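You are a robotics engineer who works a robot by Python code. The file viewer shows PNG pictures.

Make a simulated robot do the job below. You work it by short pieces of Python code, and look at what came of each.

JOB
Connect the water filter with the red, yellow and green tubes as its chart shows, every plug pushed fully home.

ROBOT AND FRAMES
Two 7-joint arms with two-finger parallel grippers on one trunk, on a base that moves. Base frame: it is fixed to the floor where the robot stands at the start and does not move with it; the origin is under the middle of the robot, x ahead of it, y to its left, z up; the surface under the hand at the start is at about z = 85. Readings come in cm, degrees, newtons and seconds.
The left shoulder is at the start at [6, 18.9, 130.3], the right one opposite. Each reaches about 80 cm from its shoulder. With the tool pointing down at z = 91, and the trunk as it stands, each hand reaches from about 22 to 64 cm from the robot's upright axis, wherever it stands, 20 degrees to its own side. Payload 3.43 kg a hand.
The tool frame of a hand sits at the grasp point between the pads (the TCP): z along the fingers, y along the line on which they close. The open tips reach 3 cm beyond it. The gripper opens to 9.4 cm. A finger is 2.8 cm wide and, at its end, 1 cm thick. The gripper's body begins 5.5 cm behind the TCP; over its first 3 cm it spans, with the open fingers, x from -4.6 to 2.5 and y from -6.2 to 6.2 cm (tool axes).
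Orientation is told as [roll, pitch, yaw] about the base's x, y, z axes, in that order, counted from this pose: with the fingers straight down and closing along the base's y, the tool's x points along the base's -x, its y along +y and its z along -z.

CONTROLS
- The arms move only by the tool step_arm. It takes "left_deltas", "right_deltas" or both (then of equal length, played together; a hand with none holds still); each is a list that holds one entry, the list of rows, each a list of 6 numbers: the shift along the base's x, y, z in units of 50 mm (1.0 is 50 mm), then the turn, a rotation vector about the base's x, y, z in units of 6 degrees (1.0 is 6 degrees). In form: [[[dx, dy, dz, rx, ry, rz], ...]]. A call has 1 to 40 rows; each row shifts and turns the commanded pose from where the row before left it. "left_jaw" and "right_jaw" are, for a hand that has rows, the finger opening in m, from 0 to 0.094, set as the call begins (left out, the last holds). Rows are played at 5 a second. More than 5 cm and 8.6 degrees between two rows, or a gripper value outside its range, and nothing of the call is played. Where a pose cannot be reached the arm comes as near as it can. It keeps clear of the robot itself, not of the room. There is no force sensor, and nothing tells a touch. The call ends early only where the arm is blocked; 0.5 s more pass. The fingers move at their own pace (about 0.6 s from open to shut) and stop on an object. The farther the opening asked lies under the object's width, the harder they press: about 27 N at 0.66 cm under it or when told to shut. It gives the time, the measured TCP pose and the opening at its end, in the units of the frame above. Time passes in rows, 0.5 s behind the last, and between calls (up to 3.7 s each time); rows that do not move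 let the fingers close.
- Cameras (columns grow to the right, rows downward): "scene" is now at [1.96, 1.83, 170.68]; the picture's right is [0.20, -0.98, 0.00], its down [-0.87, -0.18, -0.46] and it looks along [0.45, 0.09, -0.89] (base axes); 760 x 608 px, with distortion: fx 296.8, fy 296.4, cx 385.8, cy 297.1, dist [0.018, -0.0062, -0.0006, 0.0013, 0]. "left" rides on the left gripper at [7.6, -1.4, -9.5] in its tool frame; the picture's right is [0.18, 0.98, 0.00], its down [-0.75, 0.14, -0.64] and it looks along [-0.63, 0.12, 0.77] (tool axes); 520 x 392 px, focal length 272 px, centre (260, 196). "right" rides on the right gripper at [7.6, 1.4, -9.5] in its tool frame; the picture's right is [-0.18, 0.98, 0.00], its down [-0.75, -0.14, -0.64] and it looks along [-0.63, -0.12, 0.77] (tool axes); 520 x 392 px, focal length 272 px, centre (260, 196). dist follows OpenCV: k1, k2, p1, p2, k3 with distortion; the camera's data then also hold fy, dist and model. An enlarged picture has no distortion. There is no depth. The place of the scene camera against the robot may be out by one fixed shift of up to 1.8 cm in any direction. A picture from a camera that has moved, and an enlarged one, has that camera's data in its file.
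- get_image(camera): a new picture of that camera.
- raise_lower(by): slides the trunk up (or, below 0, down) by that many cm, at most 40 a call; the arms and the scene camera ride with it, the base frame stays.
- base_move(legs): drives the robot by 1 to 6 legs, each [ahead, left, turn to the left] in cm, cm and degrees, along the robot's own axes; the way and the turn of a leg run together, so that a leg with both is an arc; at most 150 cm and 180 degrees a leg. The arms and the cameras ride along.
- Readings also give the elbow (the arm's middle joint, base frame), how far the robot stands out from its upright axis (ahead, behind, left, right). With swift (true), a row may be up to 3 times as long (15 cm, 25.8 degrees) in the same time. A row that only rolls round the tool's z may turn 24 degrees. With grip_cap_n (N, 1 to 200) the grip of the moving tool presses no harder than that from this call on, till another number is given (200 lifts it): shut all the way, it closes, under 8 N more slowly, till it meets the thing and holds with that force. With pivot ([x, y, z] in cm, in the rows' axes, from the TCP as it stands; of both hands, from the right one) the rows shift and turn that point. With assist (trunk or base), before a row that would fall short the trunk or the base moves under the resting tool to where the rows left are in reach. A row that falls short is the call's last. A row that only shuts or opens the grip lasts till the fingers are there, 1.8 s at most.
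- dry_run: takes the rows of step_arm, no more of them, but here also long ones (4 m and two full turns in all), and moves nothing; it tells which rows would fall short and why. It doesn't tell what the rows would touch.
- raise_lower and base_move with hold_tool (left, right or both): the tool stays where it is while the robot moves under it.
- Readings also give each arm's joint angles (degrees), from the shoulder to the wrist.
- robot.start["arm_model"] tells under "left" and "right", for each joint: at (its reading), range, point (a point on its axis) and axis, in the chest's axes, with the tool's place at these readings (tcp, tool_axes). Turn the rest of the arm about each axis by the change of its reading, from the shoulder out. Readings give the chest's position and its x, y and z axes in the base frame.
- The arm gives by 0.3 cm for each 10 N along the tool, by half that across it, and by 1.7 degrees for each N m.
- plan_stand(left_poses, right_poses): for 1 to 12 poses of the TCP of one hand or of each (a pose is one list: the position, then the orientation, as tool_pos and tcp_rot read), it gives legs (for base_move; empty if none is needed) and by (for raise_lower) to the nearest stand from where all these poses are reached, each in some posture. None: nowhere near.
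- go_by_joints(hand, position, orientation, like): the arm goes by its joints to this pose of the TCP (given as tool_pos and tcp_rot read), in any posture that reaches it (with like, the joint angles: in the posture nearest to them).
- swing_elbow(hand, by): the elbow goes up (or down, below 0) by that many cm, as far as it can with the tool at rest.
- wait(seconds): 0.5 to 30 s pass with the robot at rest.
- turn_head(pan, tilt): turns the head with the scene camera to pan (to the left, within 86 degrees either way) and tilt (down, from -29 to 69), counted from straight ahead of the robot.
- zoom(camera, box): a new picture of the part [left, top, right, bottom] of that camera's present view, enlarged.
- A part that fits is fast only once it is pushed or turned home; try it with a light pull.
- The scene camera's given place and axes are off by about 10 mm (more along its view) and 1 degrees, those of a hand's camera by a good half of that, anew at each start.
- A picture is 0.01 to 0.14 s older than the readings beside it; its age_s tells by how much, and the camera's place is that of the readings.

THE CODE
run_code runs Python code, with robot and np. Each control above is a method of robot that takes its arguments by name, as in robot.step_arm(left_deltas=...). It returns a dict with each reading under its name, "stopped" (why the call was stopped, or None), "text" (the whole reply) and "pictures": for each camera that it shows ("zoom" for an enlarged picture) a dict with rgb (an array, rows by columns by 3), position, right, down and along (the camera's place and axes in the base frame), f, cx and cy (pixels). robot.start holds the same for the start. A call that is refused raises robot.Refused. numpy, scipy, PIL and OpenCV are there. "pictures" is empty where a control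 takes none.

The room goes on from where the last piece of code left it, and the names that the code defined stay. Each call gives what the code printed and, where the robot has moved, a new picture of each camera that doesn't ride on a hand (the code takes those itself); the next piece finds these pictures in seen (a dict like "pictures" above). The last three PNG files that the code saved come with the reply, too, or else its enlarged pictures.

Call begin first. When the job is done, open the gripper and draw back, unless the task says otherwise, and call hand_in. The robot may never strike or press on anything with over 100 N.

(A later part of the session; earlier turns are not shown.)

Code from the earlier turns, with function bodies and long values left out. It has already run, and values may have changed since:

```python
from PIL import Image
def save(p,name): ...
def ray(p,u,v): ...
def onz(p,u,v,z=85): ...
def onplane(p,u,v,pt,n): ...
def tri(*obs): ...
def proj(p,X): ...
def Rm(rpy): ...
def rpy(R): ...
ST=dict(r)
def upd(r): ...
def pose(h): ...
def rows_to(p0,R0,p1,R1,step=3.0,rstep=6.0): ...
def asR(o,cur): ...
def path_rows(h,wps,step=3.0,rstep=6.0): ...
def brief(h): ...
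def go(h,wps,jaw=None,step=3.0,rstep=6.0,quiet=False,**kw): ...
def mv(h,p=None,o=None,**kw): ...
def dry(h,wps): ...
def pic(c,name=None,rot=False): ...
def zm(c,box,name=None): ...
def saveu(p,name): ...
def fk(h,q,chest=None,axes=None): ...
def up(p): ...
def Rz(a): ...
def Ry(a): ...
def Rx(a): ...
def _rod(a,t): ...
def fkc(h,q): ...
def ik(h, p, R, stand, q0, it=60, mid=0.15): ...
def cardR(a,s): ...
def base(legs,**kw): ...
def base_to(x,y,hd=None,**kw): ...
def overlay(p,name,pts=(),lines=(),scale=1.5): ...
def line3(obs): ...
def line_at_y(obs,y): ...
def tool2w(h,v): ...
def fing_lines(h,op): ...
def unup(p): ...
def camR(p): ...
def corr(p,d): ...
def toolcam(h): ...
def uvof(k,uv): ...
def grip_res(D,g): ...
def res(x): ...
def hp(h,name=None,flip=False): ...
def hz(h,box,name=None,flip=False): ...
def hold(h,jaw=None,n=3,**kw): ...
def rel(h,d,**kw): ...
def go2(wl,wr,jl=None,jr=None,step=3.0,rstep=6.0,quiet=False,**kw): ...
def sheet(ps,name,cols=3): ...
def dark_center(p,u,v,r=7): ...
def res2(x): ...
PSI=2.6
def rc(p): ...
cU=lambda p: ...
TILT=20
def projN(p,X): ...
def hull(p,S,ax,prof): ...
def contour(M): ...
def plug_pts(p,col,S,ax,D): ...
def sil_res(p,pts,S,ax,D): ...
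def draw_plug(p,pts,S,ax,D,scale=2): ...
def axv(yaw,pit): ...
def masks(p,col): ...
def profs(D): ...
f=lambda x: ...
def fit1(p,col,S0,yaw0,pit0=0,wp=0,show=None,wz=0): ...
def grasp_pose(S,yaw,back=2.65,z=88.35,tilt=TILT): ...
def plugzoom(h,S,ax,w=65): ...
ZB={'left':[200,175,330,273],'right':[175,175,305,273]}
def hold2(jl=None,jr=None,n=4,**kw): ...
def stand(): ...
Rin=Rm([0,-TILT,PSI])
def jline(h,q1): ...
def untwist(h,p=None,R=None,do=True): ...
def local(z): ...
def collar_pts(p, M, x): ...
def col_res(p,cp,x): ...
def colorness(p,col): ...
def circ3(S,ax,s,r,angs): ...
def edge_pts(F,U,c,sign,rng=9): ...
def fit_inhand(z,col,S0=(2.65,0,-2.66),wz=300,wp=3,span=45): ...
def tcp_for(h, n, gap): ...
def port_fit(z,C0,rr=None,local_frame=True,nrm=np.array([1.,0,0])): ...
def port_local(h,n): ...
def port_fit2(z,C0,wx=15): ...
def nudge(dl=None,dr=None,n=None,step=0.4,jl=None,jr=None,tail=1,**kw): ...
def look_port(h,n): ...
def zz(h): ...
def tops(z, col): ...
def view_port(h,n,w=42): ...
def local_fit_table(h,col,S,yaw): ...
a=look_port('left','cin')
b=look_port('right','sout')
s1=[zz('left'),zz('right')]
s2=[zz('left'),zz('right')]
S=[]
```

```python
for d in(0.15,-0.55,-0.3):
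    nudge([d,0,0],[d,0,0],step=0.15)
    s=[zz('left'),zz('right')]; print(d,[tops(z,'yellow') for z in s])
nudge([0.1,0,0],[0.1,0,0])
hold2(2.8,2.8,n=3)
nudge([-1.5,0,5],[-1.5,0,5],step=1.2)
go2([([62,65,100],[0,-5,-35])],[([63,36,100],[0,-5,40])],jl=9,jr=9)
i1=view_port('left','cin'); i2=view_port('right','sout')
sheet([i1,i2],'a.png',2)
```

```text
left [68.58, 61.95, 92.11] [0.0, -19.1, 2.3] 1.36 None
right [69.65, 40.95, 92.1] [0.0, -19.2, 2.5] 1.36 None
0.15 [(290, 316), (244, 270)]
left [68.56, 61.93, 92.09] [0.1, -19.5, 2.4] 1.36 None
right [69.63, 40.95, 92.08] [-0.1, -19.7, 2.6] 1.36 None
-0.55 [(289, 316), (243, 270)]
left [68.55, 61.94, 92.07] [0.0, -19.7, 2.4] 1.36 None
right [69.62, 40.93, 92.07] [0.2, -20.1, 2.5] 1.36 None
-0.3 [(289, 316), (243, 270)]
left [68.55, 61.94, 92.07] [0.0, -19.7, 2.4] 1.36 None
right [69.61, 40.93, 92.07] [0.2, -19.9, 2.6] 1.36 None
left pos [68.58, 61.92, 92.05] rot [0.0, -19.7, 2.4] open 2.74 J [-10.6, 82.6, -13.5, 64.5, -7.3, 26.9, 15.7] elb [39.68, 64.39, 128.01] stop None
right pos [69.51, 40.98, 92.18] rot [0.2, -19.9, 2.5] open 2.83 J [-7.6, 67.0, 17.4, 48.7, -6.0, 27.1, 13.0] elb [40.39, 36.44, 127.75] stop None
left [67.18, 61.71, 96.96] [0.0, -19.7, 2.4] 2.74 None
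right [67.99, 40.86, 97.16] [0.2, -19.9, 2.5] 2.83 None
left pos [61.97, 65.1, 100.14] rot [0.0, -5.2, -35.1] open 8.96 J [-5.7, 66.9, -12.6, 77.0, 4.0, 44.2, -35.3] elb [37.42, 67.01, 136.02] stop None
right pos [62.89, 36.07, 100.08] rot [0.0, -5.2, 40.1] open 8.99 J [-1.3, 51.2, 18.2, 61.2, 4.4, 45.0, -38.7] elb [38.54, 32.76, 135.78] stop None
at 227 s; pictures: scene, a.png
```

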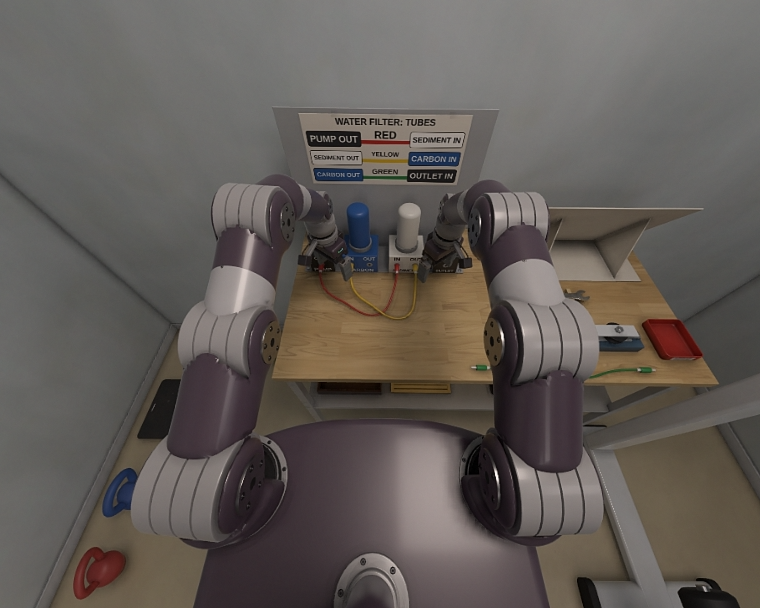

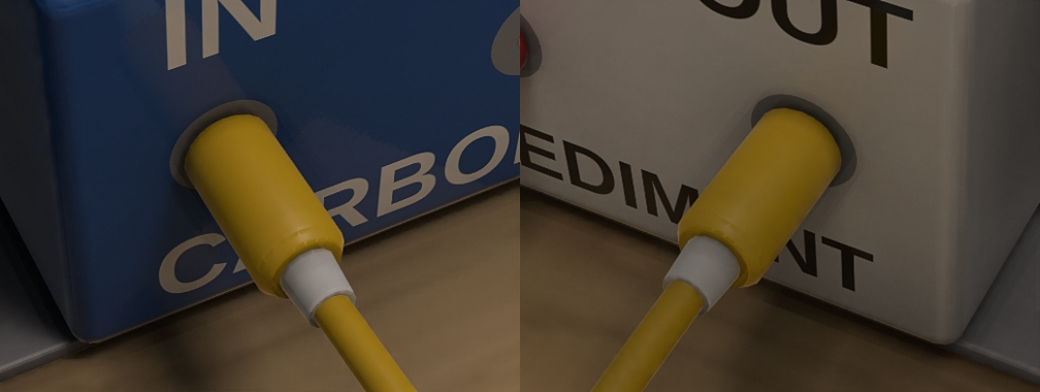

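```python
go2([([55,68,104],[0,-5,2.6]),([46,71,104],[0,-5,2.6])],[([55,33,104],[0,-5,2.6]),([46,29,104],[0,-5,2.6])],jl=5,jr=5)
base_to(-2,1,2.6)
wl=[([40,22,102],[0,-10,50]),([39.3,20,97],[0,-TILT,94])]; wr=[([41,-18,102],[0,-10,-45]),([40.7,-19.5,97],[0,-TILT,-86])]
go2(wl,wr,dry=True); go2(wl,wr)
a1=hp('left',None,True); b1=hp('right',None,True)
SL=np.array([39.1,23.8,85.7]); SR=np.array([40.9,-23.0,85.7])
l=local_fit_table('left','green',SL,94); r_=local_fit_table('right','green',SR,-86)
Image.fromarray(np.vstack([np.hstack([a1['rgb'],b1['rgb']]),np.hstack([l[2],r_[2]])])).save('a.png')
```

```text
left pos [45.94, 70.83, 103.94] rot [0.1, -5.0, 2.4] open 4.97 J [0.5, 36.0, -2.1, 120.4, 0.1, 20.6, -1.4] elb [29.34, 69.67, 147.13] stop None
right pos [46.19, 28.88, 104.08] rot [0.0, -5.0, 2.8] open 5.03 J [6.5, 13.8, 34.4, 103.0, 1.2, 23.8, -7.0] elb [28.2, 29.86, 146.39] stop None
base [-2.24, 1.34, 3.2] stop None
16 every row is in reach
left pos [39.26, 19.76, 97.05] rot [0.0, -19.8, 94.1] open 4.97 J [-14.6, 40.8, 16.6, 104.0, -40.4, 30.5, 142.8] elb [27.68, 15.37, 140.98] stop None
right pos [40.71, -19.74, 97.04] rot [0.0, -19.9, -86.2] open 5.03 J [-4.2, 16.6, 58.4, 79.5, -39.0, 32.9, 128.0] elb [25.38, -14.61, 139.53] stop None
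fit [39.02 24.8  85.27 92.37  0.75] med 0.47 {'body': 155, 'stem': 40, 'collar': 28}
  on table [39.07 24.43 85.7 ] 92.37213580783934
fit [ 41.15 -23.07  85.56 -87.61   0.09] med 0.48 {'body': 178, 'stem': 47, 'collar': 34}
  on table [ 41.15 -22.97  85.7 ] -87.61115520820144
at 236 s; pictures: scene, a.png
```

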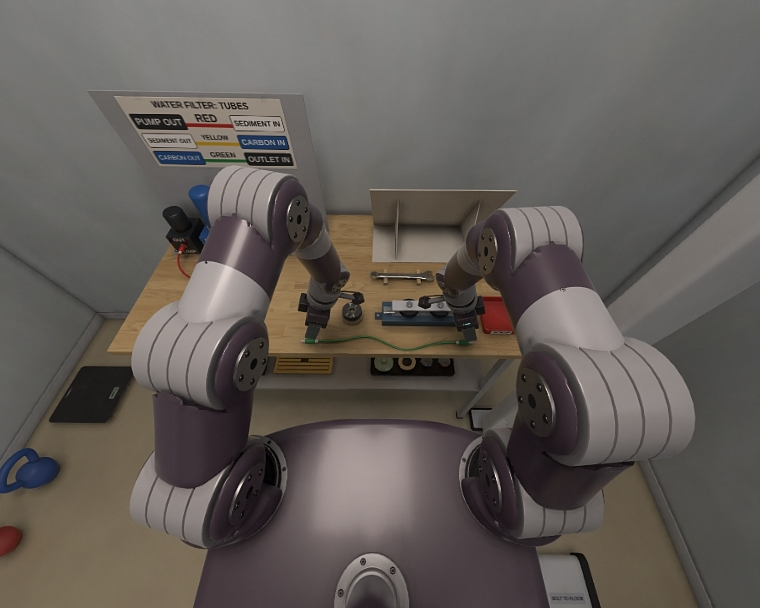

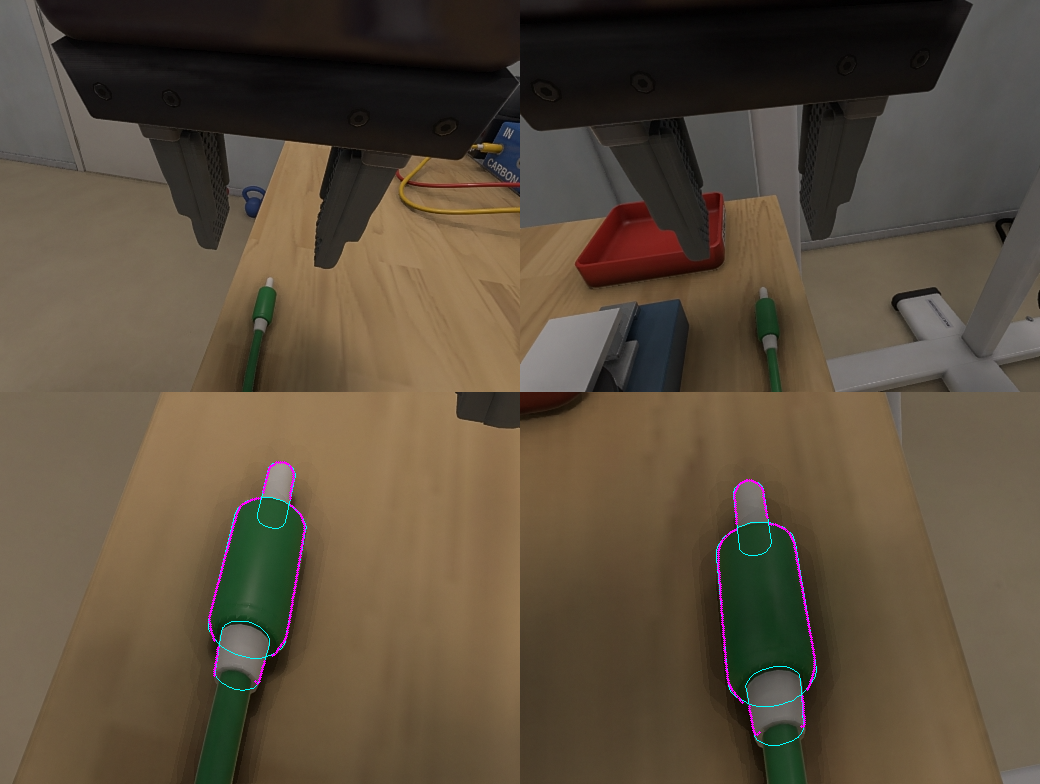

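```python
GLp,GLr=grasp_pose(l[0],92.4,2.65); GRp,GRr=grasp_pose(r_[0],-87.6,2.85)
go2([(GLp+[0,0,2.3],GLr)],[(GRp+[0,0,2.3],GRr)],jl=2.6,jr=2.6,step=1.5)
l=local_fit_table('left','green',l[0],92.4); r_=local_fit_table('right','green',r_[0],-87.6)
GLp,GLr=grasp_pose(l[0],l[1],2.72); GRp,GRr=grasp_pose(r_[0],r_[1],2.85)
go2([(GLp,GLr)],[(GRp,GRr)],step=0.5)
s2=[hz('left',ZB['left'],None,True),hz('right',ZB['right'],None,True)]
Image.fromarray(np.vstack([np.hstack([l[2],r_[2]]),np.hstack([s2[0]['rgb'],s2[1]['rgb']])])).save('a.png')
```

```text
left pos [39.1, 22.02, 90.53] rot [0.3, -20.0, 92.4] open 2.58 J [-11.5, 48.1, 23.1, 97.0, -52.7, 25.0, 151.4] elb [30.47, 16.38, 135.93] stop None
right pos [40.81, -20.14, 90.42] rot [-0.2, -20.0, -87.4] open 2.61 J [-3.5, 27.2, 62.7, 69.8, -44.5, 29.2, 134.9] elb [28.0, -14.67, 133.87] stop None
fit [39.04 24.82 85.42 92.53 -0.07] med 0.85 {'body': 191, 'stem': 39, 'collar': 30}
  on table [39.08 24.51 85.7 ] 92.53143677044525
fit [ 41.06 -23.62  85.41 -88.06   6.11] med 1.93 {'body': 225, 'stem': 35, 'collar': 80}
  on table [ 41.06 -23.25  85.7 ] -88.06073777469412
left pos [39.28, 21.52, 88.51] rot [-0.1, -20.1, 92.5] open 2.58 J [-12.2, 53.0, 23.4, 93.9, -56.7, 23.8, 156.6] elb [31.26, 15.7, 133.84] stop None
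right pos [41.15, -20.51, 88.36] rot [-0.1, -20.0, -87.9] open 2.61 J [-3.1, 32.6, 63.3, 65.1, -46.0, 28.3, 136.8] elb [28.56, -14.65, 132.21] stop None
at 239 s; pictures: scene, a.png
```

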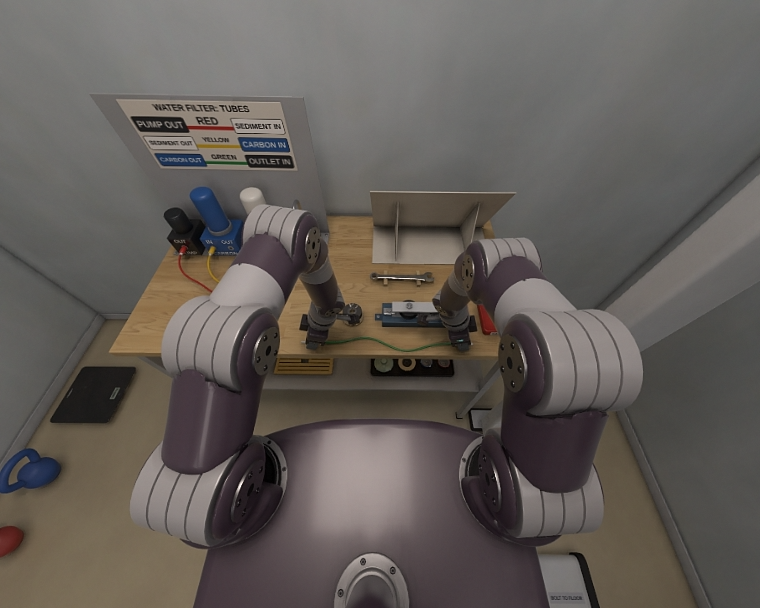

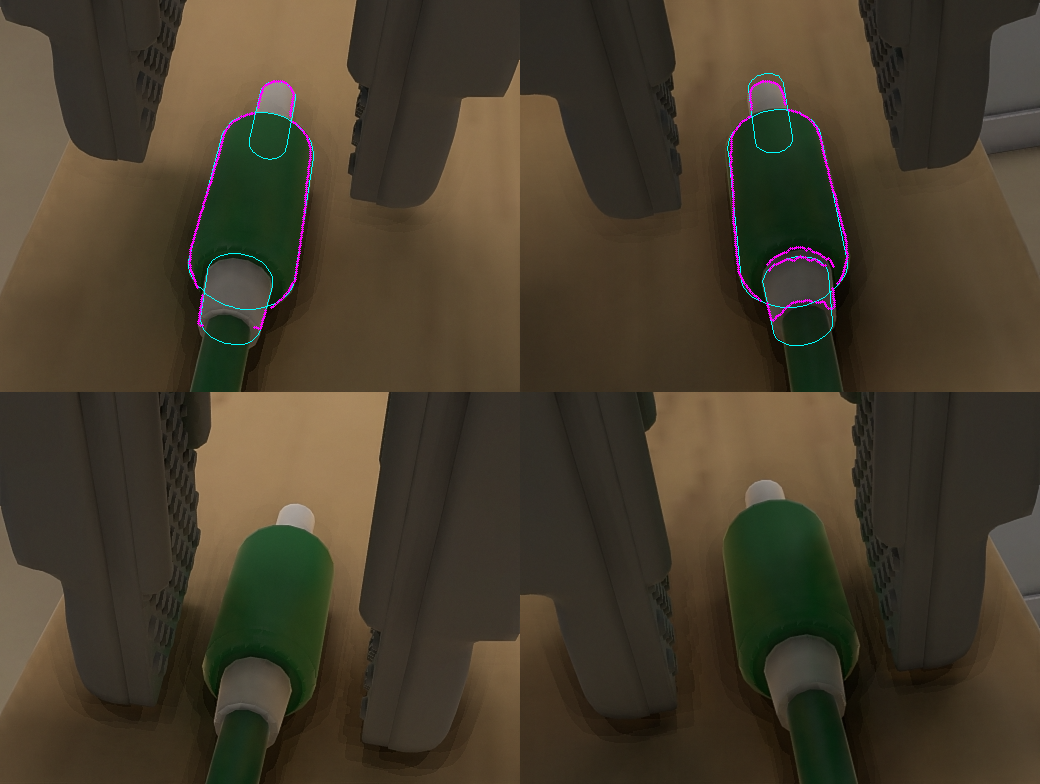

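```python
nudge([0,0,-0.12],[0,0.32,0])
hold2(1.7,1.7,n=2)
hold2(0,0,n=5)
pl,pr=pose('left')[0],pose('right')[0]
go2([(pl+[0,0,4],GLr),(pl+[0,0,13],GLr)],[(pr+[0,0,4],GRr),(pr+[0,0.5,13],GRr)],step=1.3)
za2=hz('left',ZB['left'],None,True); zb2=hz('right',ZB['right'],None,True)
o=[fit_inhand(z,'green') for z in(za2,zb2)]
Image.fromarray(np.hstack([o[0][1],o[1][1]])).save('a.png')
```

```text
left [39.22, 21.47, 88.42] [-0.2, -20.1, 92.5] 2.58 None
right [41.14, -20.04, 88.48] [-0.1, -20.0, -87.8] 2.61 None
left pos [39.23, 21.73, 88.36] rot [-0.1, -20.1, 92.5] open 1.65 J [-12.1, 53.2, 23.4, 93.7, -56.7, 23.8, 156.5] elb [31.25, 15.67, 133.52] stop None
right pos [41.12, -20.05, 88.49] rot [-0.2, -20.0, -87.8] open 1.74 J [-3.6, 32.7, 63.1, 65.1, -45.5, 28.5, 136.7] elb [28.73, -14.31, 132.1] stop None
left pos [39.24, 21.71, 88.38] rot [0.0, -20.1, 92.5] open 1.37 J [-12.1, 53.2, 23.3, 93.7, -56.5, 23.9, 156.3] elb [31.25, 15.67, 133.52] stop None
right pos [41.18, -20.23, 88.5] rot [0.1, -20.0, -87.9] open 1.37 J [-3.6, 32.3, 63.5, 65.1, -45.8, 28.4, 137.1] elb [28.73, -14.31, 132.1] stop None
left pos [39.26, 21.75, 101.35] rot [0.0, -20.1, 92.5] open 1.37 J [-12.1, 35.1, 15.3, 107.3, -39.1, 32.3, 136.5] elb [26.07, 16.73, 144.36] stop None
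right pos [41.0, -19.59, 101.47] rot [0.1, -20.0, -87.8] open 1.37 J [-4.6, 12.1, 55.7, 81.4, -33.8, 37.7, 123.9] elb [23.81, -14.88, 142.05] stop None
inhand left [ 2.78 -0.   -2.66  0.02  0.1 ] med 0.44 tip [ 4.18 -0.   -2.66]
inhand right [ 2.35  0.01 -2.66 -0.68 -1.38] med 0.6 tip [ 3.75 -0.   -2.69]
at 244 s; pictures: scene, a.png
```

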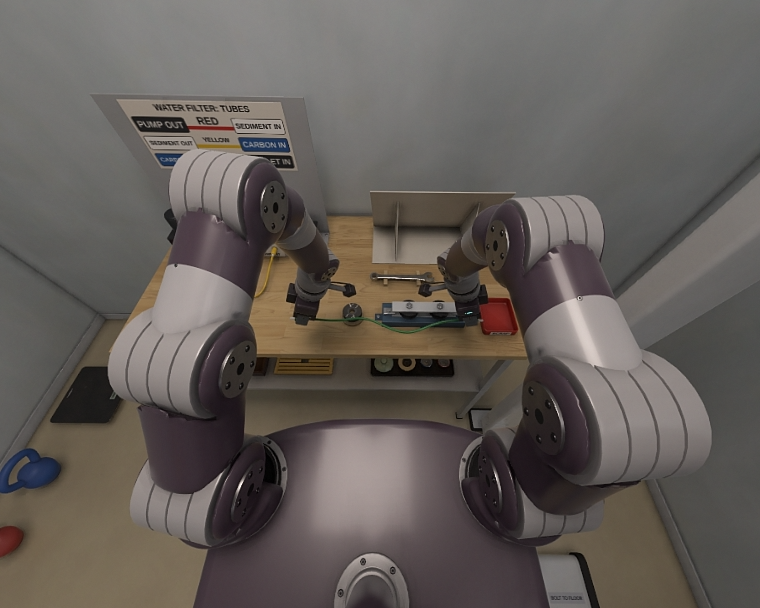

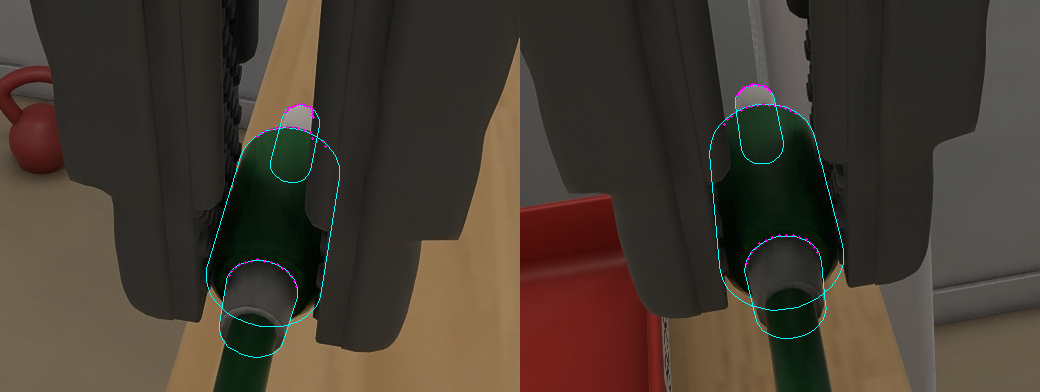

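```python
base_to(-1,43)
base_to(3,43,2.6)
brief('left');brief('right')
wl=[([48,62,101],[0,-TILT+5,70]),([54,58.5,100],[0,-TILT+7,35]),([59,55.5,99],[0,-TILT+7,PSI])]
wr=[([50,24,101],[0,-TILT+5,-62]),([55.3,28,100],[0,-TILT+7,-28]),([60,30.5,99],[0,-TILT+7,PSI])]
go2(wl,wr,dry=True)
go2(wl,wr,step=2,rstep=5)
print(ST['chest position'])
```

```text
base [-1.16, 42.31, 2.9] stop None
base [3.2, 43.28, 3.0] stop None
left pos [44.77, 63.64, 101.34] rot [-0.2, -20.2, 92.4] open 1.37 J [-12.1, 35.0, 15.4, 107.5, -39.2, 32.3, 136.7] elb [31.46, 58.67, 144.85] stop None
right pos [46.55, 22.54, 101.42] rot [0.2, -20.0, -88.1] open 1.36 J [-4.5, 11.9, 55.8, 81.6, -33.9, 37.6, 124.0] elb [29.45, 27.17, 142.45] stop None
17 every row is in reach
left pos [58.93, 55.61, 99.11] rot [-0.1, -13.0, 2.4] open 1.37 J [-11.8, 53.1, 2.1, 88.9, -6.4, 23.0, 16.9] elb [35.57, 58.13, 139.1] stop None
right pos [59.85, 30.5, 99.11] rot [0.0, -13.0, 2.4] open 1.37 J [-4.1, 36.8, 33.2, 71.4, -2.7, 25.6, 7.1] elb [35.8, 28.01, 138.19] stop None
[3.49, 43.32, 123.32]
at 254 s; pictures: scene
```

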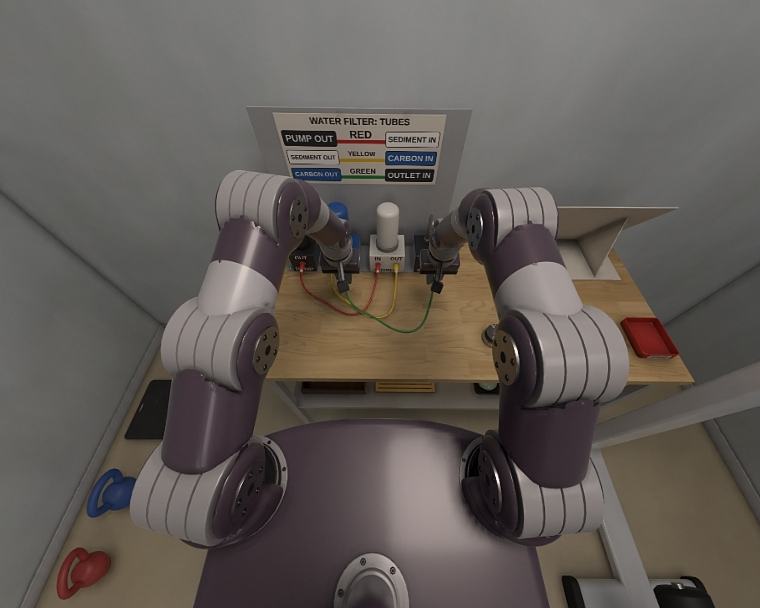

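```python
INH={'left':np.array([2.78,0.0,-2.66]),'right':np.array([2.35,0.0,-2.68])}
go2([(tcp_for('left','cout',3)+[0,0,2],Rin),(tcp_for('left','cout',1.6),Rin)],[(tcp_for('right','outlet',3)+[0,0,2],Rin),(tcp_for('right','outlet',1.7),Rin)],step=1.2,rstep=3)
za3=hz('left',ZB['left'],None,True); zb3=hz('right',ZB['right'],None,True)
o=[fit_inhand(z,'green') for z in(za3,zb3)]
a=look_port('left','cout'); b=look_port('right','outlet')
Image.fromarray(np.vstack([np.hstack([o[0][1],o[1][1]]),np.hstack([a[1],b[1]])])).save('a.png')
```

```text
left pos [65.67, 55.78, 91.94] rot [0.0, -19.7, 2.6] open 1.37 J [-11.1, 70.4, 0.8, 70.2, -11.3, 19.5, 20.7] elb [39.09, 58.25, 130.73] stop None
right pos [66.97, 30.9, 92.23] rot [0.0, -19.9, 2.6] open 1.37 J [-3.6, 57.0, 28.1, 54.0, -3.8, 20.9, 7.2] elb [39.42, 27.88, 129.98] stop None
inhand left [ 2.78  0.01 -2.66  0.39  0.21] med 0.39 tip [ 4.18  0.02 -2.65]
inhand right [ 2.34  0.   -2.66 -0.85 -1.38] med 0.34 tip [ 3.74 -0.02 -2.69]
left cout expected [ 5.72 -0.01 -2.4 ] seen [ 5.79  0.09 -2.51] gap 1.61 err y,z [0.09 0.15]
right outlet expected [ 5.39 -0.08 -2.61] seen [ 5.34 -0.02 -2.75] gap 1.59 err y,z [-0.02 -0.07]
at 256 s; pictures: scene, a.png
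```

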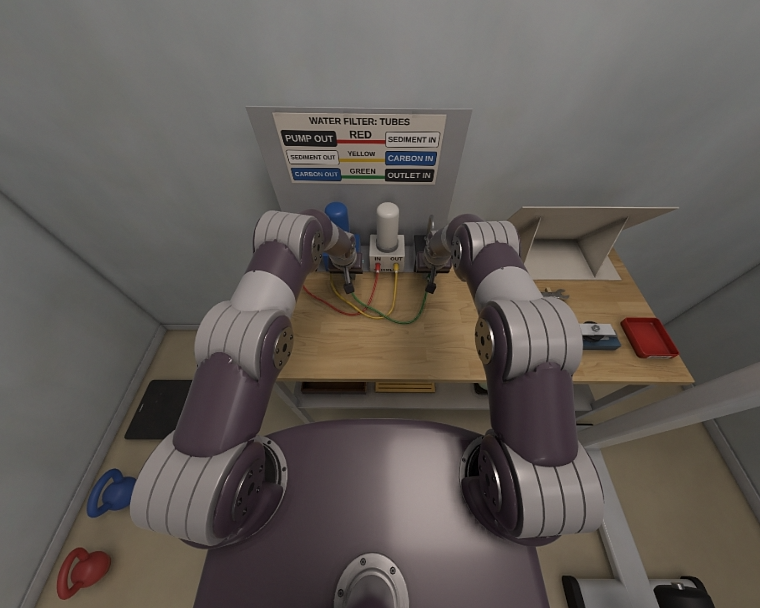

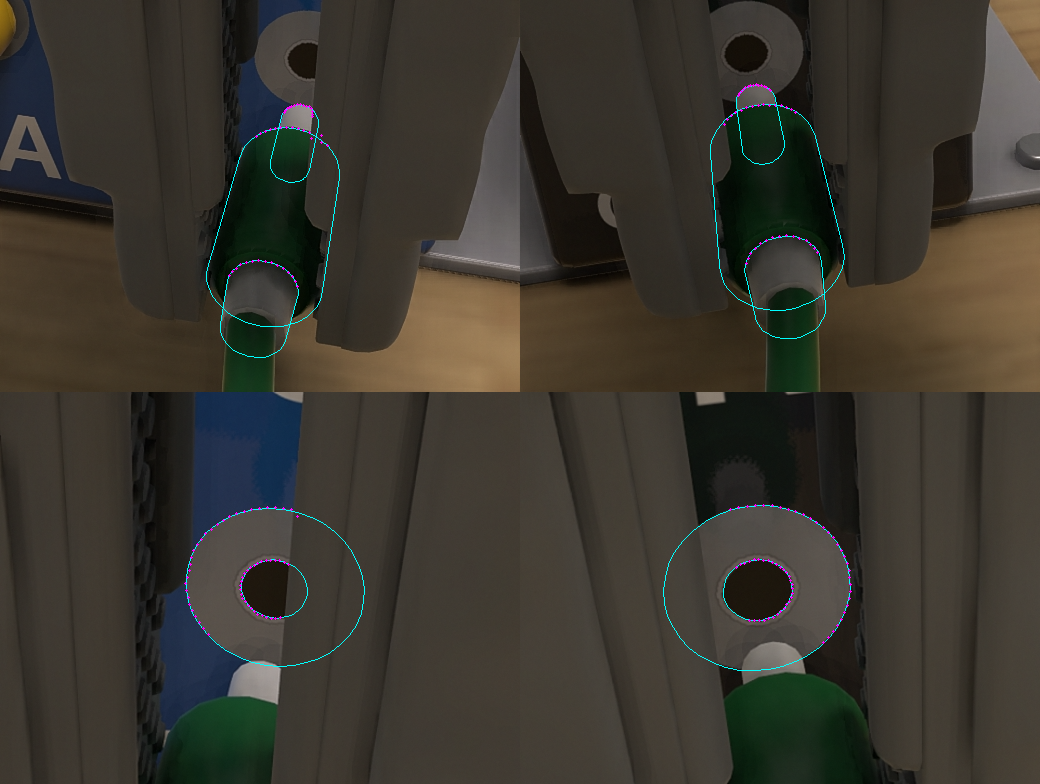

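```python
INH={'left':np.array([2.78,0.01,-2.65]),'right':np.array([2.34,-0.02,-2.69])}
nudge([0.55,0.08,0.14],[0.55,0.0,-0.04])
a=look_port('left','cout'); b=look_port('right','outlet')
Image.fromarray(np.hstack([a[1],b[1]])).save('a.png')
```

```text
left [66.24, 55.72, 92.18] [0.2, -19.7, 2.5] 1.37 None
right [67.55, 30.79, 92.21] [0.0, -19.9, 2.6] 1.37 None
left cout expected [ 5.16  0.07 -2.65] seen [ 5.23  0.01 -2.64] gap 1.05 err y,z [-0.    0.01]
right outlet expected [ 4.81  0.05 -2.59] seen [ 4.8  -0.06 -2.72] gap 1.06 err y,z [-0.04 -0.03]
at 257 s; pictures: scene, a.png
```

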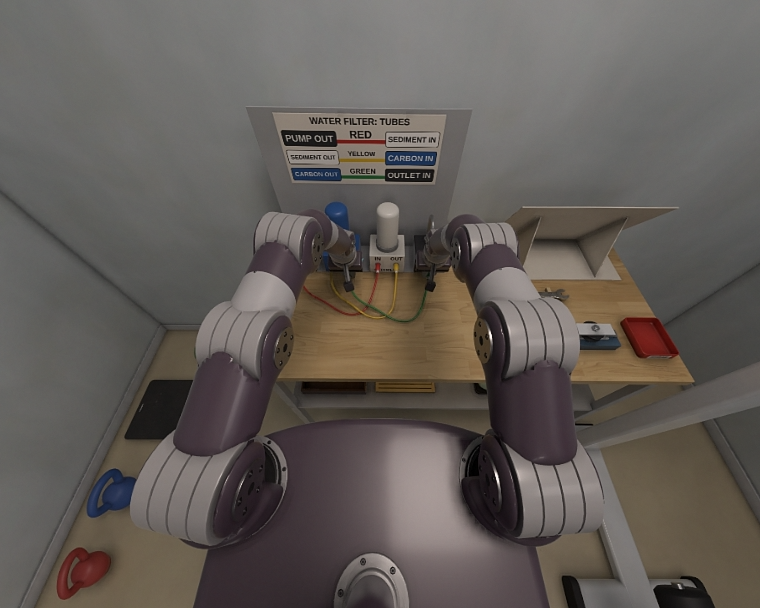

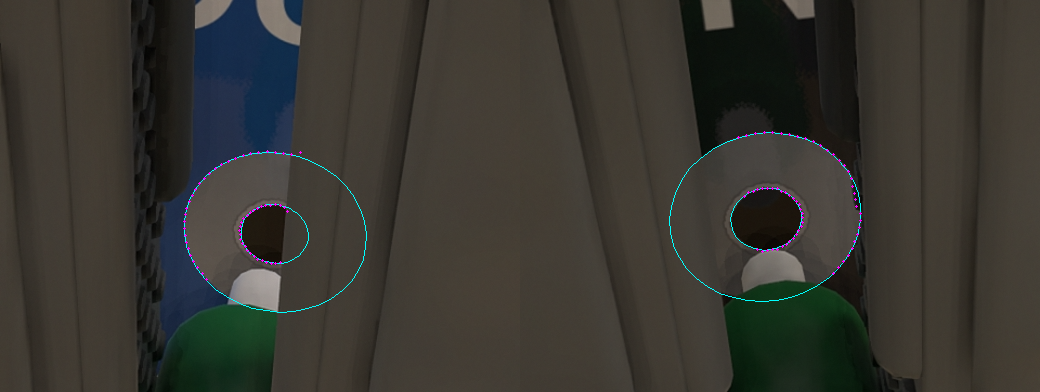

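```python
nudge([1.05,0.02,0.03],[1.05,0.0,0.0],step=0.3)
s1=[zz('left'),zz('right')]
nudge([0.5,0,0],[0.5,0,0],step=0.2)
s2=[zz('left'),zz('right')]
sheet(s1+s2,'a.png',2)
```

```text
left [67.19, 55.83, 92.35] [0.2, -19.7, 2.5] 1.37 None
right [68.52, 30.9, 92.14] [0.0, -19.9, 2.6] 1.37 None
left [67.6, 55.79, 92.18] [0.2, -19.5, 2.6] 1.37 None
right [68.82, 30.91, 92.28] [0.1, -19.6, 2.7] 1.37 None
at 259 s; pictures: scene, a.png
```

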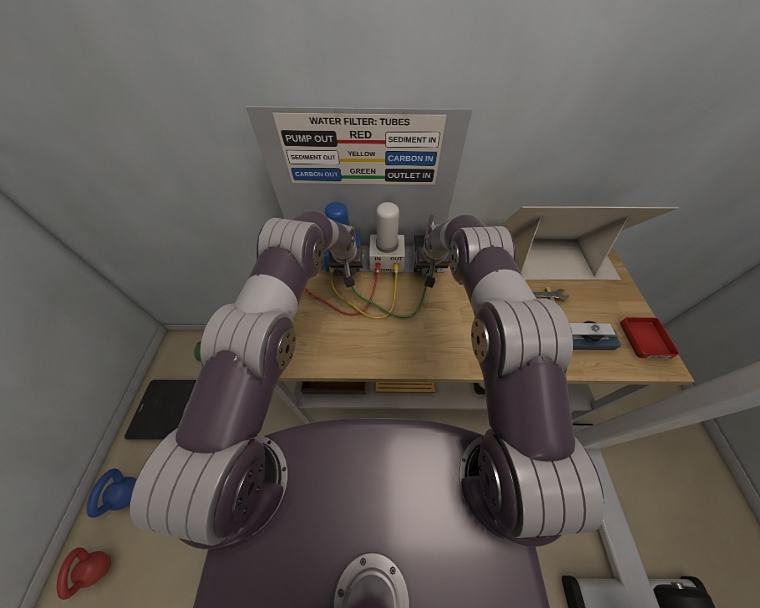

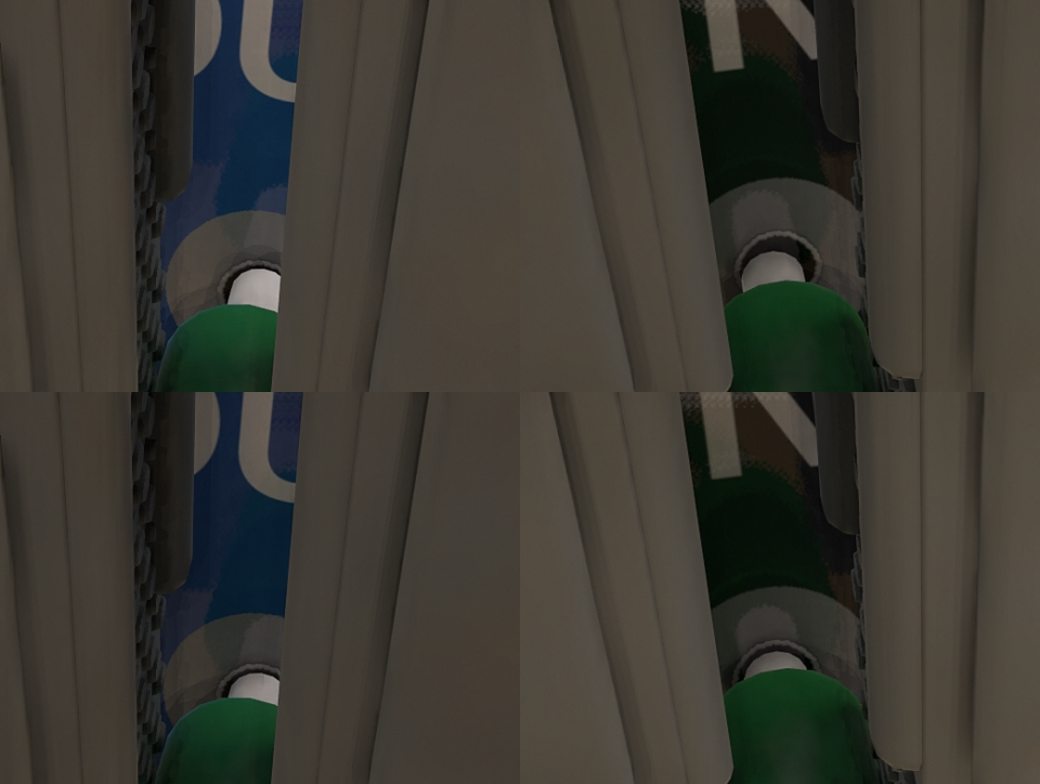

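```python
S=[]
for d in(0.6,0.5,0.35,0.2,0.12):
    nudge([d,0,0],[d,0,0.01],step=0.15)
    s=[zz('left'),zz('right')]; S.append(s); print([tops(z,'green') for z in s])
sheet([s[0] for s in S[2:]]+[s[1] for s in S[2:]],'a.png',3)
```

```text
left [68.05, 56.0, 92.2] [0.0, -19.3, 2.4] 1.37 None
right [69.22, 30.9, 92.14] [0.0, -19.4, 2.7] 1.37 None
[(300, 309), (216, 276)]
left [68.29, 55.92, 92.1] [0.2, -18.9, 2.5] 1.37 None
right [69.65, 30.99, 92.15] [-0.2, -19.1, 2.6] 1.37 None
[(258, 308), (236, 279)]
left [68.58, 55.98, 92.09] [0.1, -19.1, 2.5] 1.37 None
right [69.91, 30.95, 92.28] [-0.1, -18.9, 2.6] 1.37 None
[(280, 308), (247, 280)]
left [68.7, 55.88, 92.12] [0.1, -18.9, 2.5] 1.37 None
right [69.92, 30.95, 92.28] [-0.2, -18.8, 2.6] 1.36 None
[(284, 308), (246, 279)]
left [68.71, 55.88, 92.12] [0.2, -18.8, 2.5] 1.37 None
right [69.93, 30.95, 92.28] [-0.2, -18.7, 2.6] 1.36 None
[(284, 308), (246, 279)]
at 264 s; pictures: scene, a.png
```

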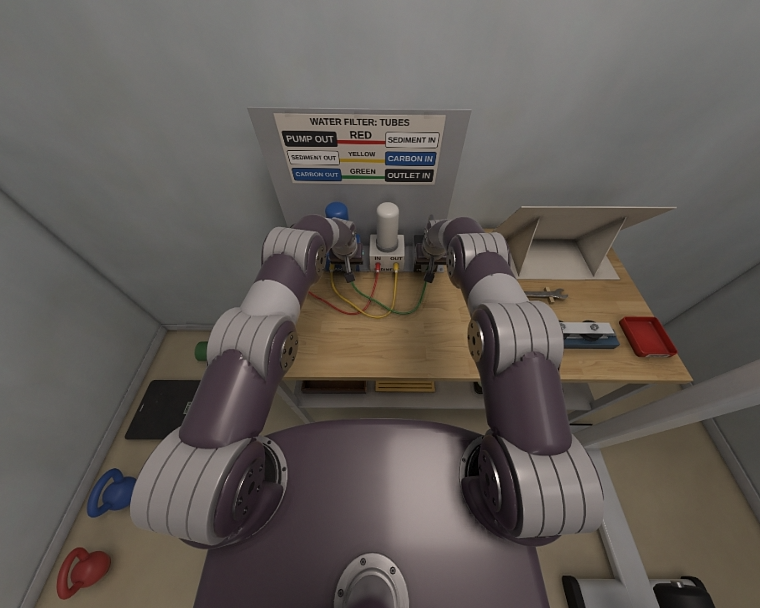

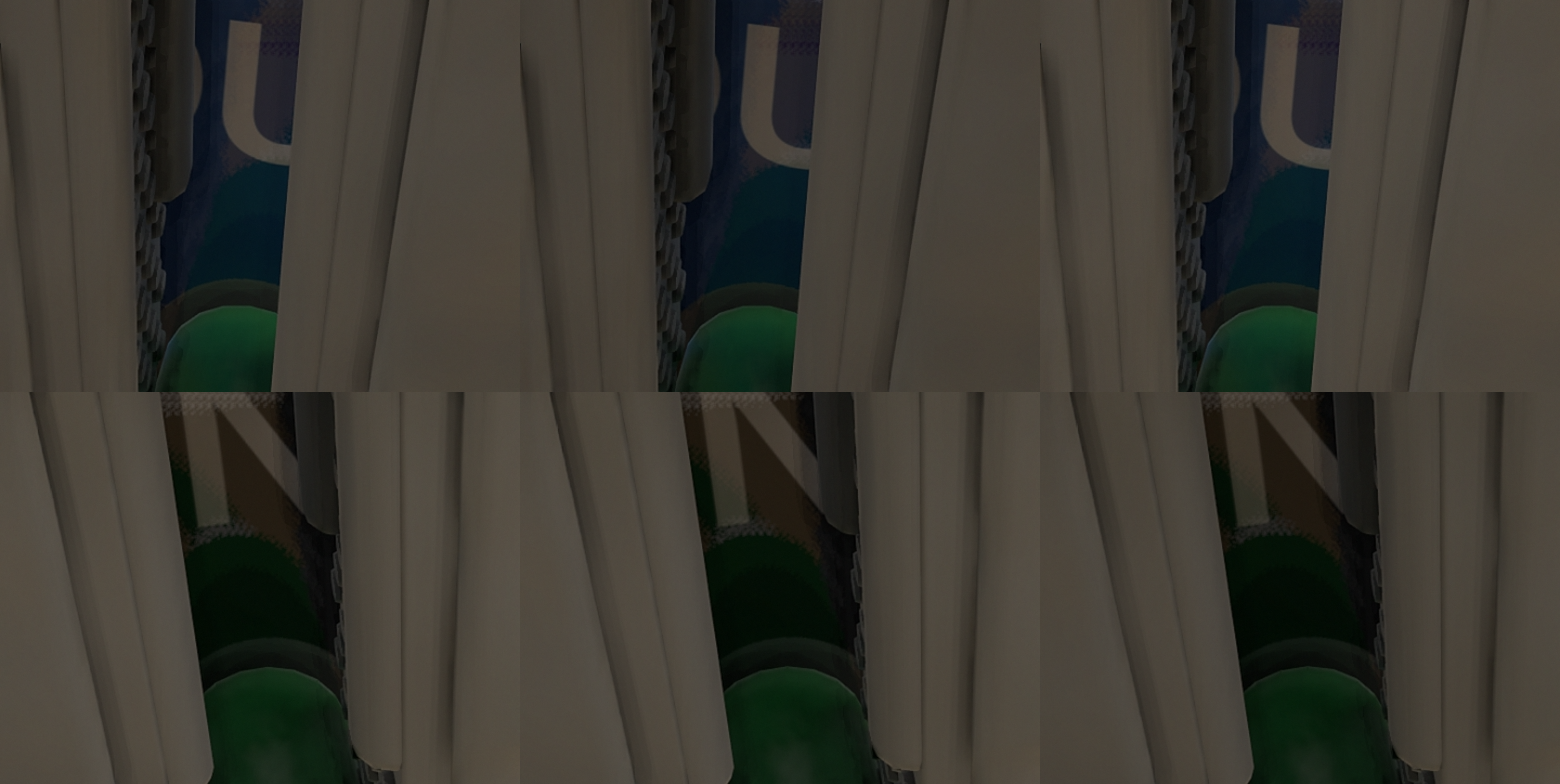

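```python
nudge([-0.6,0,0],[-0.6,0,0],step=0.2)
s=[zz('left'),zz('right')]; print([tops(z,'green') for z in s])
hold('right',jaw=2.3,n=3)
z0=zz('right'); print(tops(z0,'green'))
nudge(None,[-0.7,0,-0.2],step=0.3)
hold('right',jaw=0,n=5)
S=[z0,zz('right')]; print(tops(S[-1],'green'))
for d in(0.3,0.25,0.2):
    nudge(None,[d,0,0],step=0.15); S.append(zz('right')); print(tops(S[-1],'green'))
sheet(S,'a.png',3)
```

```text
left [68.68, 55.88, 92.09] [0.2, -19.3, 2.4] 1.37 None
right [69.9, 30.94, 92.25] [-0.1, -19.3, 2.6] 1.36 None
[(283, 308), (245, 279)]
right pos [70.0, 30.95, 92.26] rot [-0.3, -19.8, 2.8] open 2.28 J [-3.4, 66.1, 20.9, 44.6, -3.0, 28.6, 6.1] elb [40.52, 28.16, 126.99] stop None
(275, 309)
right [69.64, 31.01, 92.03] [0.0, -19.9, 2.9] 2.24 None
right pos [69.65, 31.04, 92.01] rot [0.0, -19.7, 2.9] open 1.31 J [-3.4, 64.7, 22.2, 46.2, -3.0, 27.0, 6.0] elb [40.52, 28.32, 127.35] stop None
(215, 248)
right [69.67, 31.05, 92.03] [-0.2, -19.4, 2.7] 1.31 None
(216, 248)
right [69.69, 31.05, 92.03] [-0.2, -19.2, 2.8] 1.3 None
(216, 248)
right [69.61, 30.85, 92.09] [-0.3, -18.8, 2.8] 1.3 None
(214, 246)
at 270 s; pictures: scene, a.png
```

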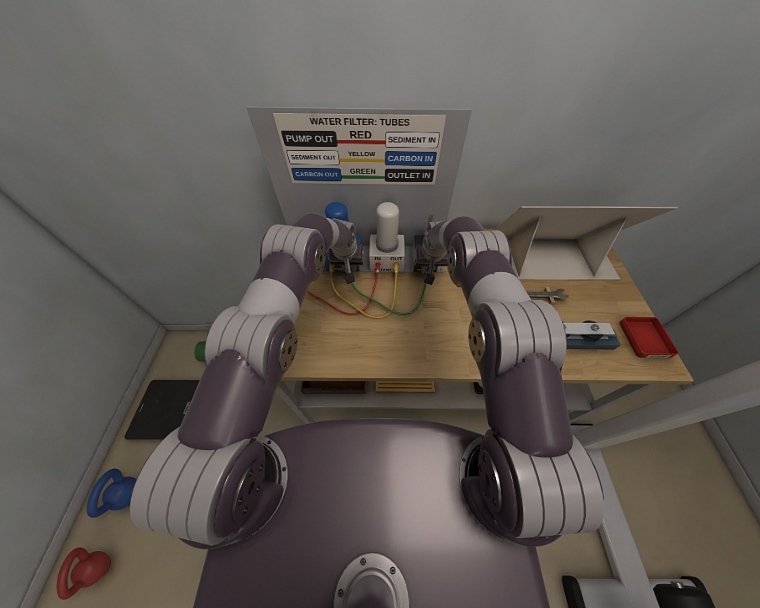

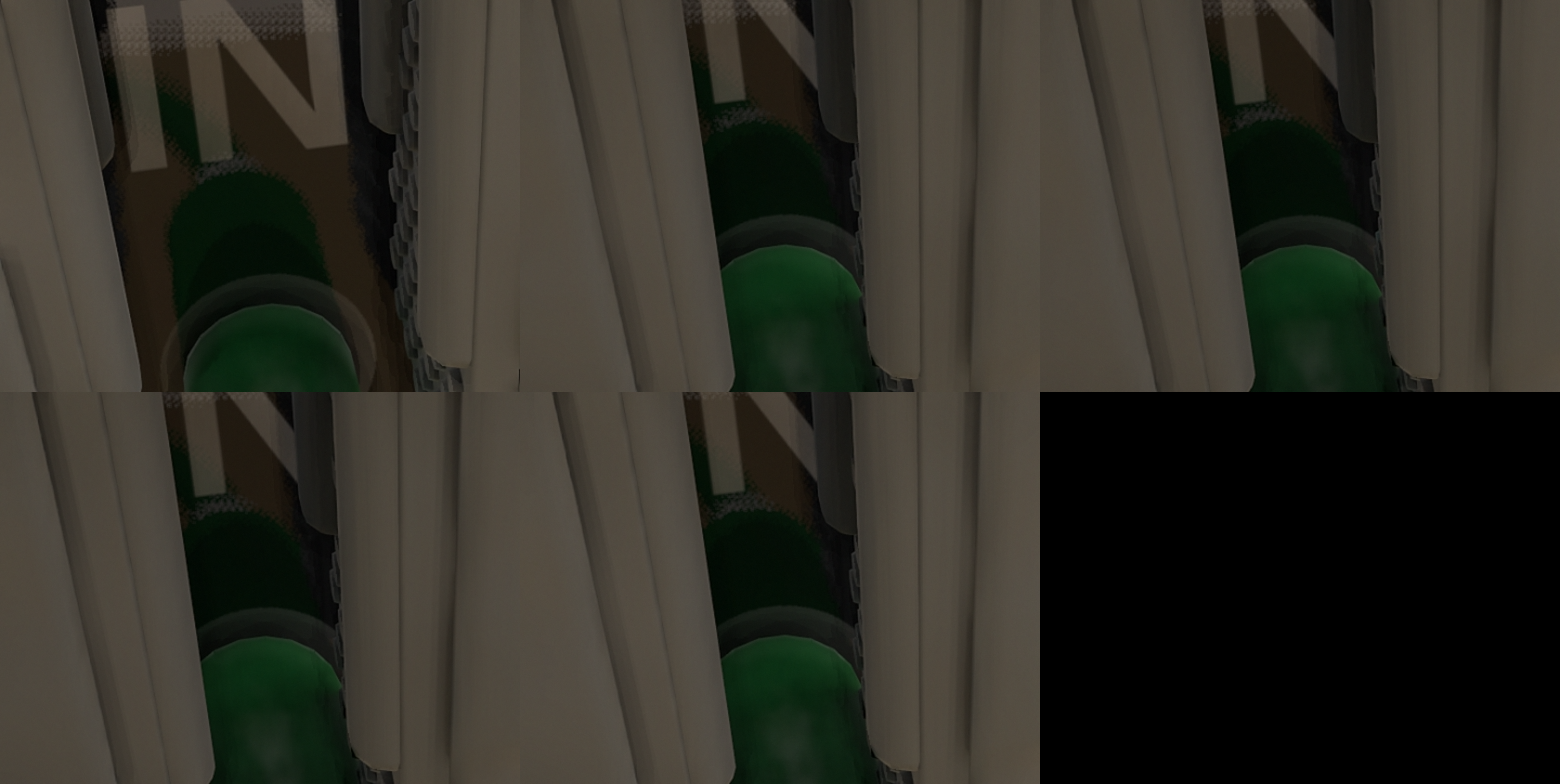

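```python
nudge([-0.3,0,0],[-0.95,0,0],step=0.2)
s=[zz('left'),zz('right')]; print([tops(z,'green') for z in s])
nudge([0.1,0,0],[0.15,0,0])
hold2(2.8,2.8,n=3)
nudge([-1.5,0,5],[-1.5,0,5],step=1.2)
go2([([60,62,102],[0,-5,-20])],[([62,24,100],[0,-5,40])],jl=9,jr=9)
dry('right',[([65,21,98],[0,-10,80])])
base_to(9,40,2.6)
brief('left'); brief('right')
```

```text
left [68.68, 55.89, 92.08] [0.0, -19.4, 2.5] 1.37 None
right [69.56, 30.84, 92.04] [-0.2, -19.7, 2.9] 1.3 None
[(283, 309), (212, 246)]
left [68.67, 55.89, 92.08] [0.0, -19.4, 2.5] 1.37 None
right [69.56, 30.84, 92.04] [-0.2, -19.7, 2.9] 1.3 None
left pos [68.82, 56.01, 92.22] rot [0.2, -20.0, 3.1] open 2.87 J [-10.4, 76.9, -2.7, 59.5, -8.3, 26.6, 17.2] elb [39.67, 58.5, 127.75] stop None
right pos [69.58, 30.95, 91.95] rot [-0.1, -19.7, 2.9] open 2.81 J [-3.5, 64.7, 22.3, 46.3, -3.1, 27.0, 6.1] elb [40.5, 28.18, 127.28] stop None
left [67.11, 55.96, 97.19] [0.2, -20.0, 3.1] 2.87 None
right [67.88, 30.91, 96.93] [-0.1, -19.7, 2.9] 2.81 None
left pos [60.03, 61.89, 102.03] rot [-0.3, -5.1, -20.1] open 8.98 J [-2.8, 55.0, -0.7, 79.6, 3.1, 41.4, -22.6] elb [36.29, 62.63, 138.92] stop None
right pos [62.17, 24.06, 99.96] rot [0.1, -5.2, 40.0] open 9.03 J [5.1, 46.8, 24.6, 60.3, 5.1, 44.5, -45.6] elb [37.84, 23.75, 136.12] stop None
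every row is in reach
base [9.11, 40.12, 2.8] stop None
left pos [65.84, 58.54, 101.97] rot [-0.2, -5.1, -20.0] open 8.98 J [-2.8, 54.8, -0.7, 79.8, 3.0, 41.3, -22.5] elb [41.82, 59.35, 139.08] stop None
right pos [67.88, 20.82, 100.03] rot [0.1, -5.2, 40.0] open 9.03 J [5.1, 46.6, 24.7, 60.5, 5.1, 44.3, -45.5] elb [43.5, 20.44, 136.03] stop None
at 278 s; pictures: scene, 446_zoom.png, 447_zoom.png
```

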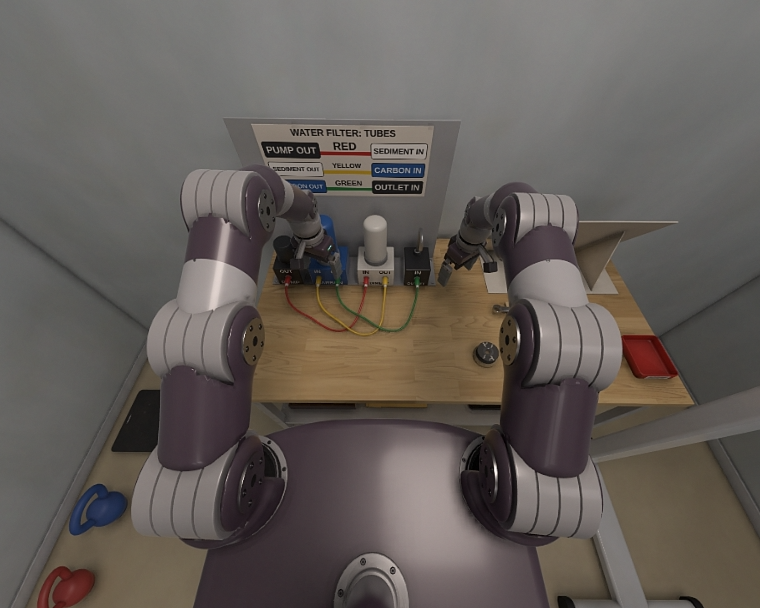

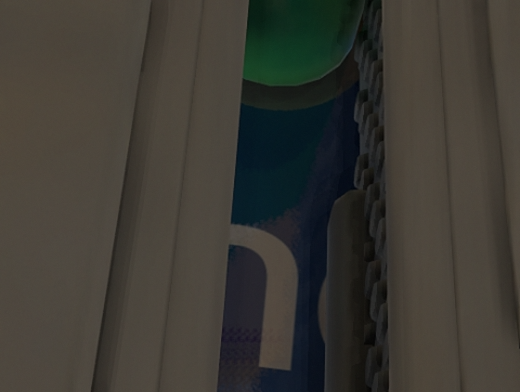

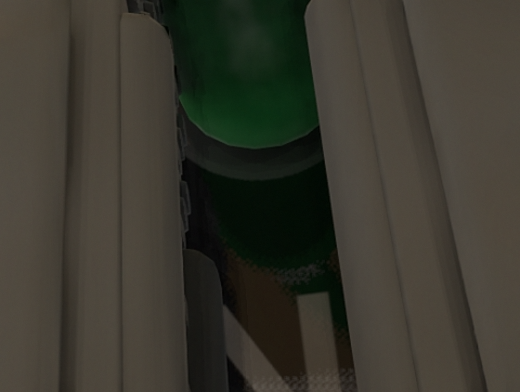

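```python
mv('left',[52,66,108],[0,-5,0])
mv('right',[70.3,19.5,97],[0,-5,92.6],jaw=7,step=2)
p=hp('right',None,True); print(p['position'])
zs=[view_port('right',n,w) for n,w in(('outlet',44),('sout',36),('sin',30))]
sheet([p]+zs,'a.png',2)
```

```text
left pos [51.88, 66.18, 107.94] rot [-0.3, -5.2, 0.0] open 8.98 J [8.1, 26.0, 7.0, 113.3, 2.7, 28.6, -13.5] elb [32.07, 62.63, 148.96] stop None
right pos [70.23, 19.49, 96.82] rot [0.1, -4.9, 92.3] open 7.02 J [7.0, 61.9, 16.9, 47.5, 6.1, 54.5, -99.8] elb [46.39, 19.27, 130.71] stop None
[ 70.11  10.72 105.25]
at 282 s; pictures: scene, a.png
```

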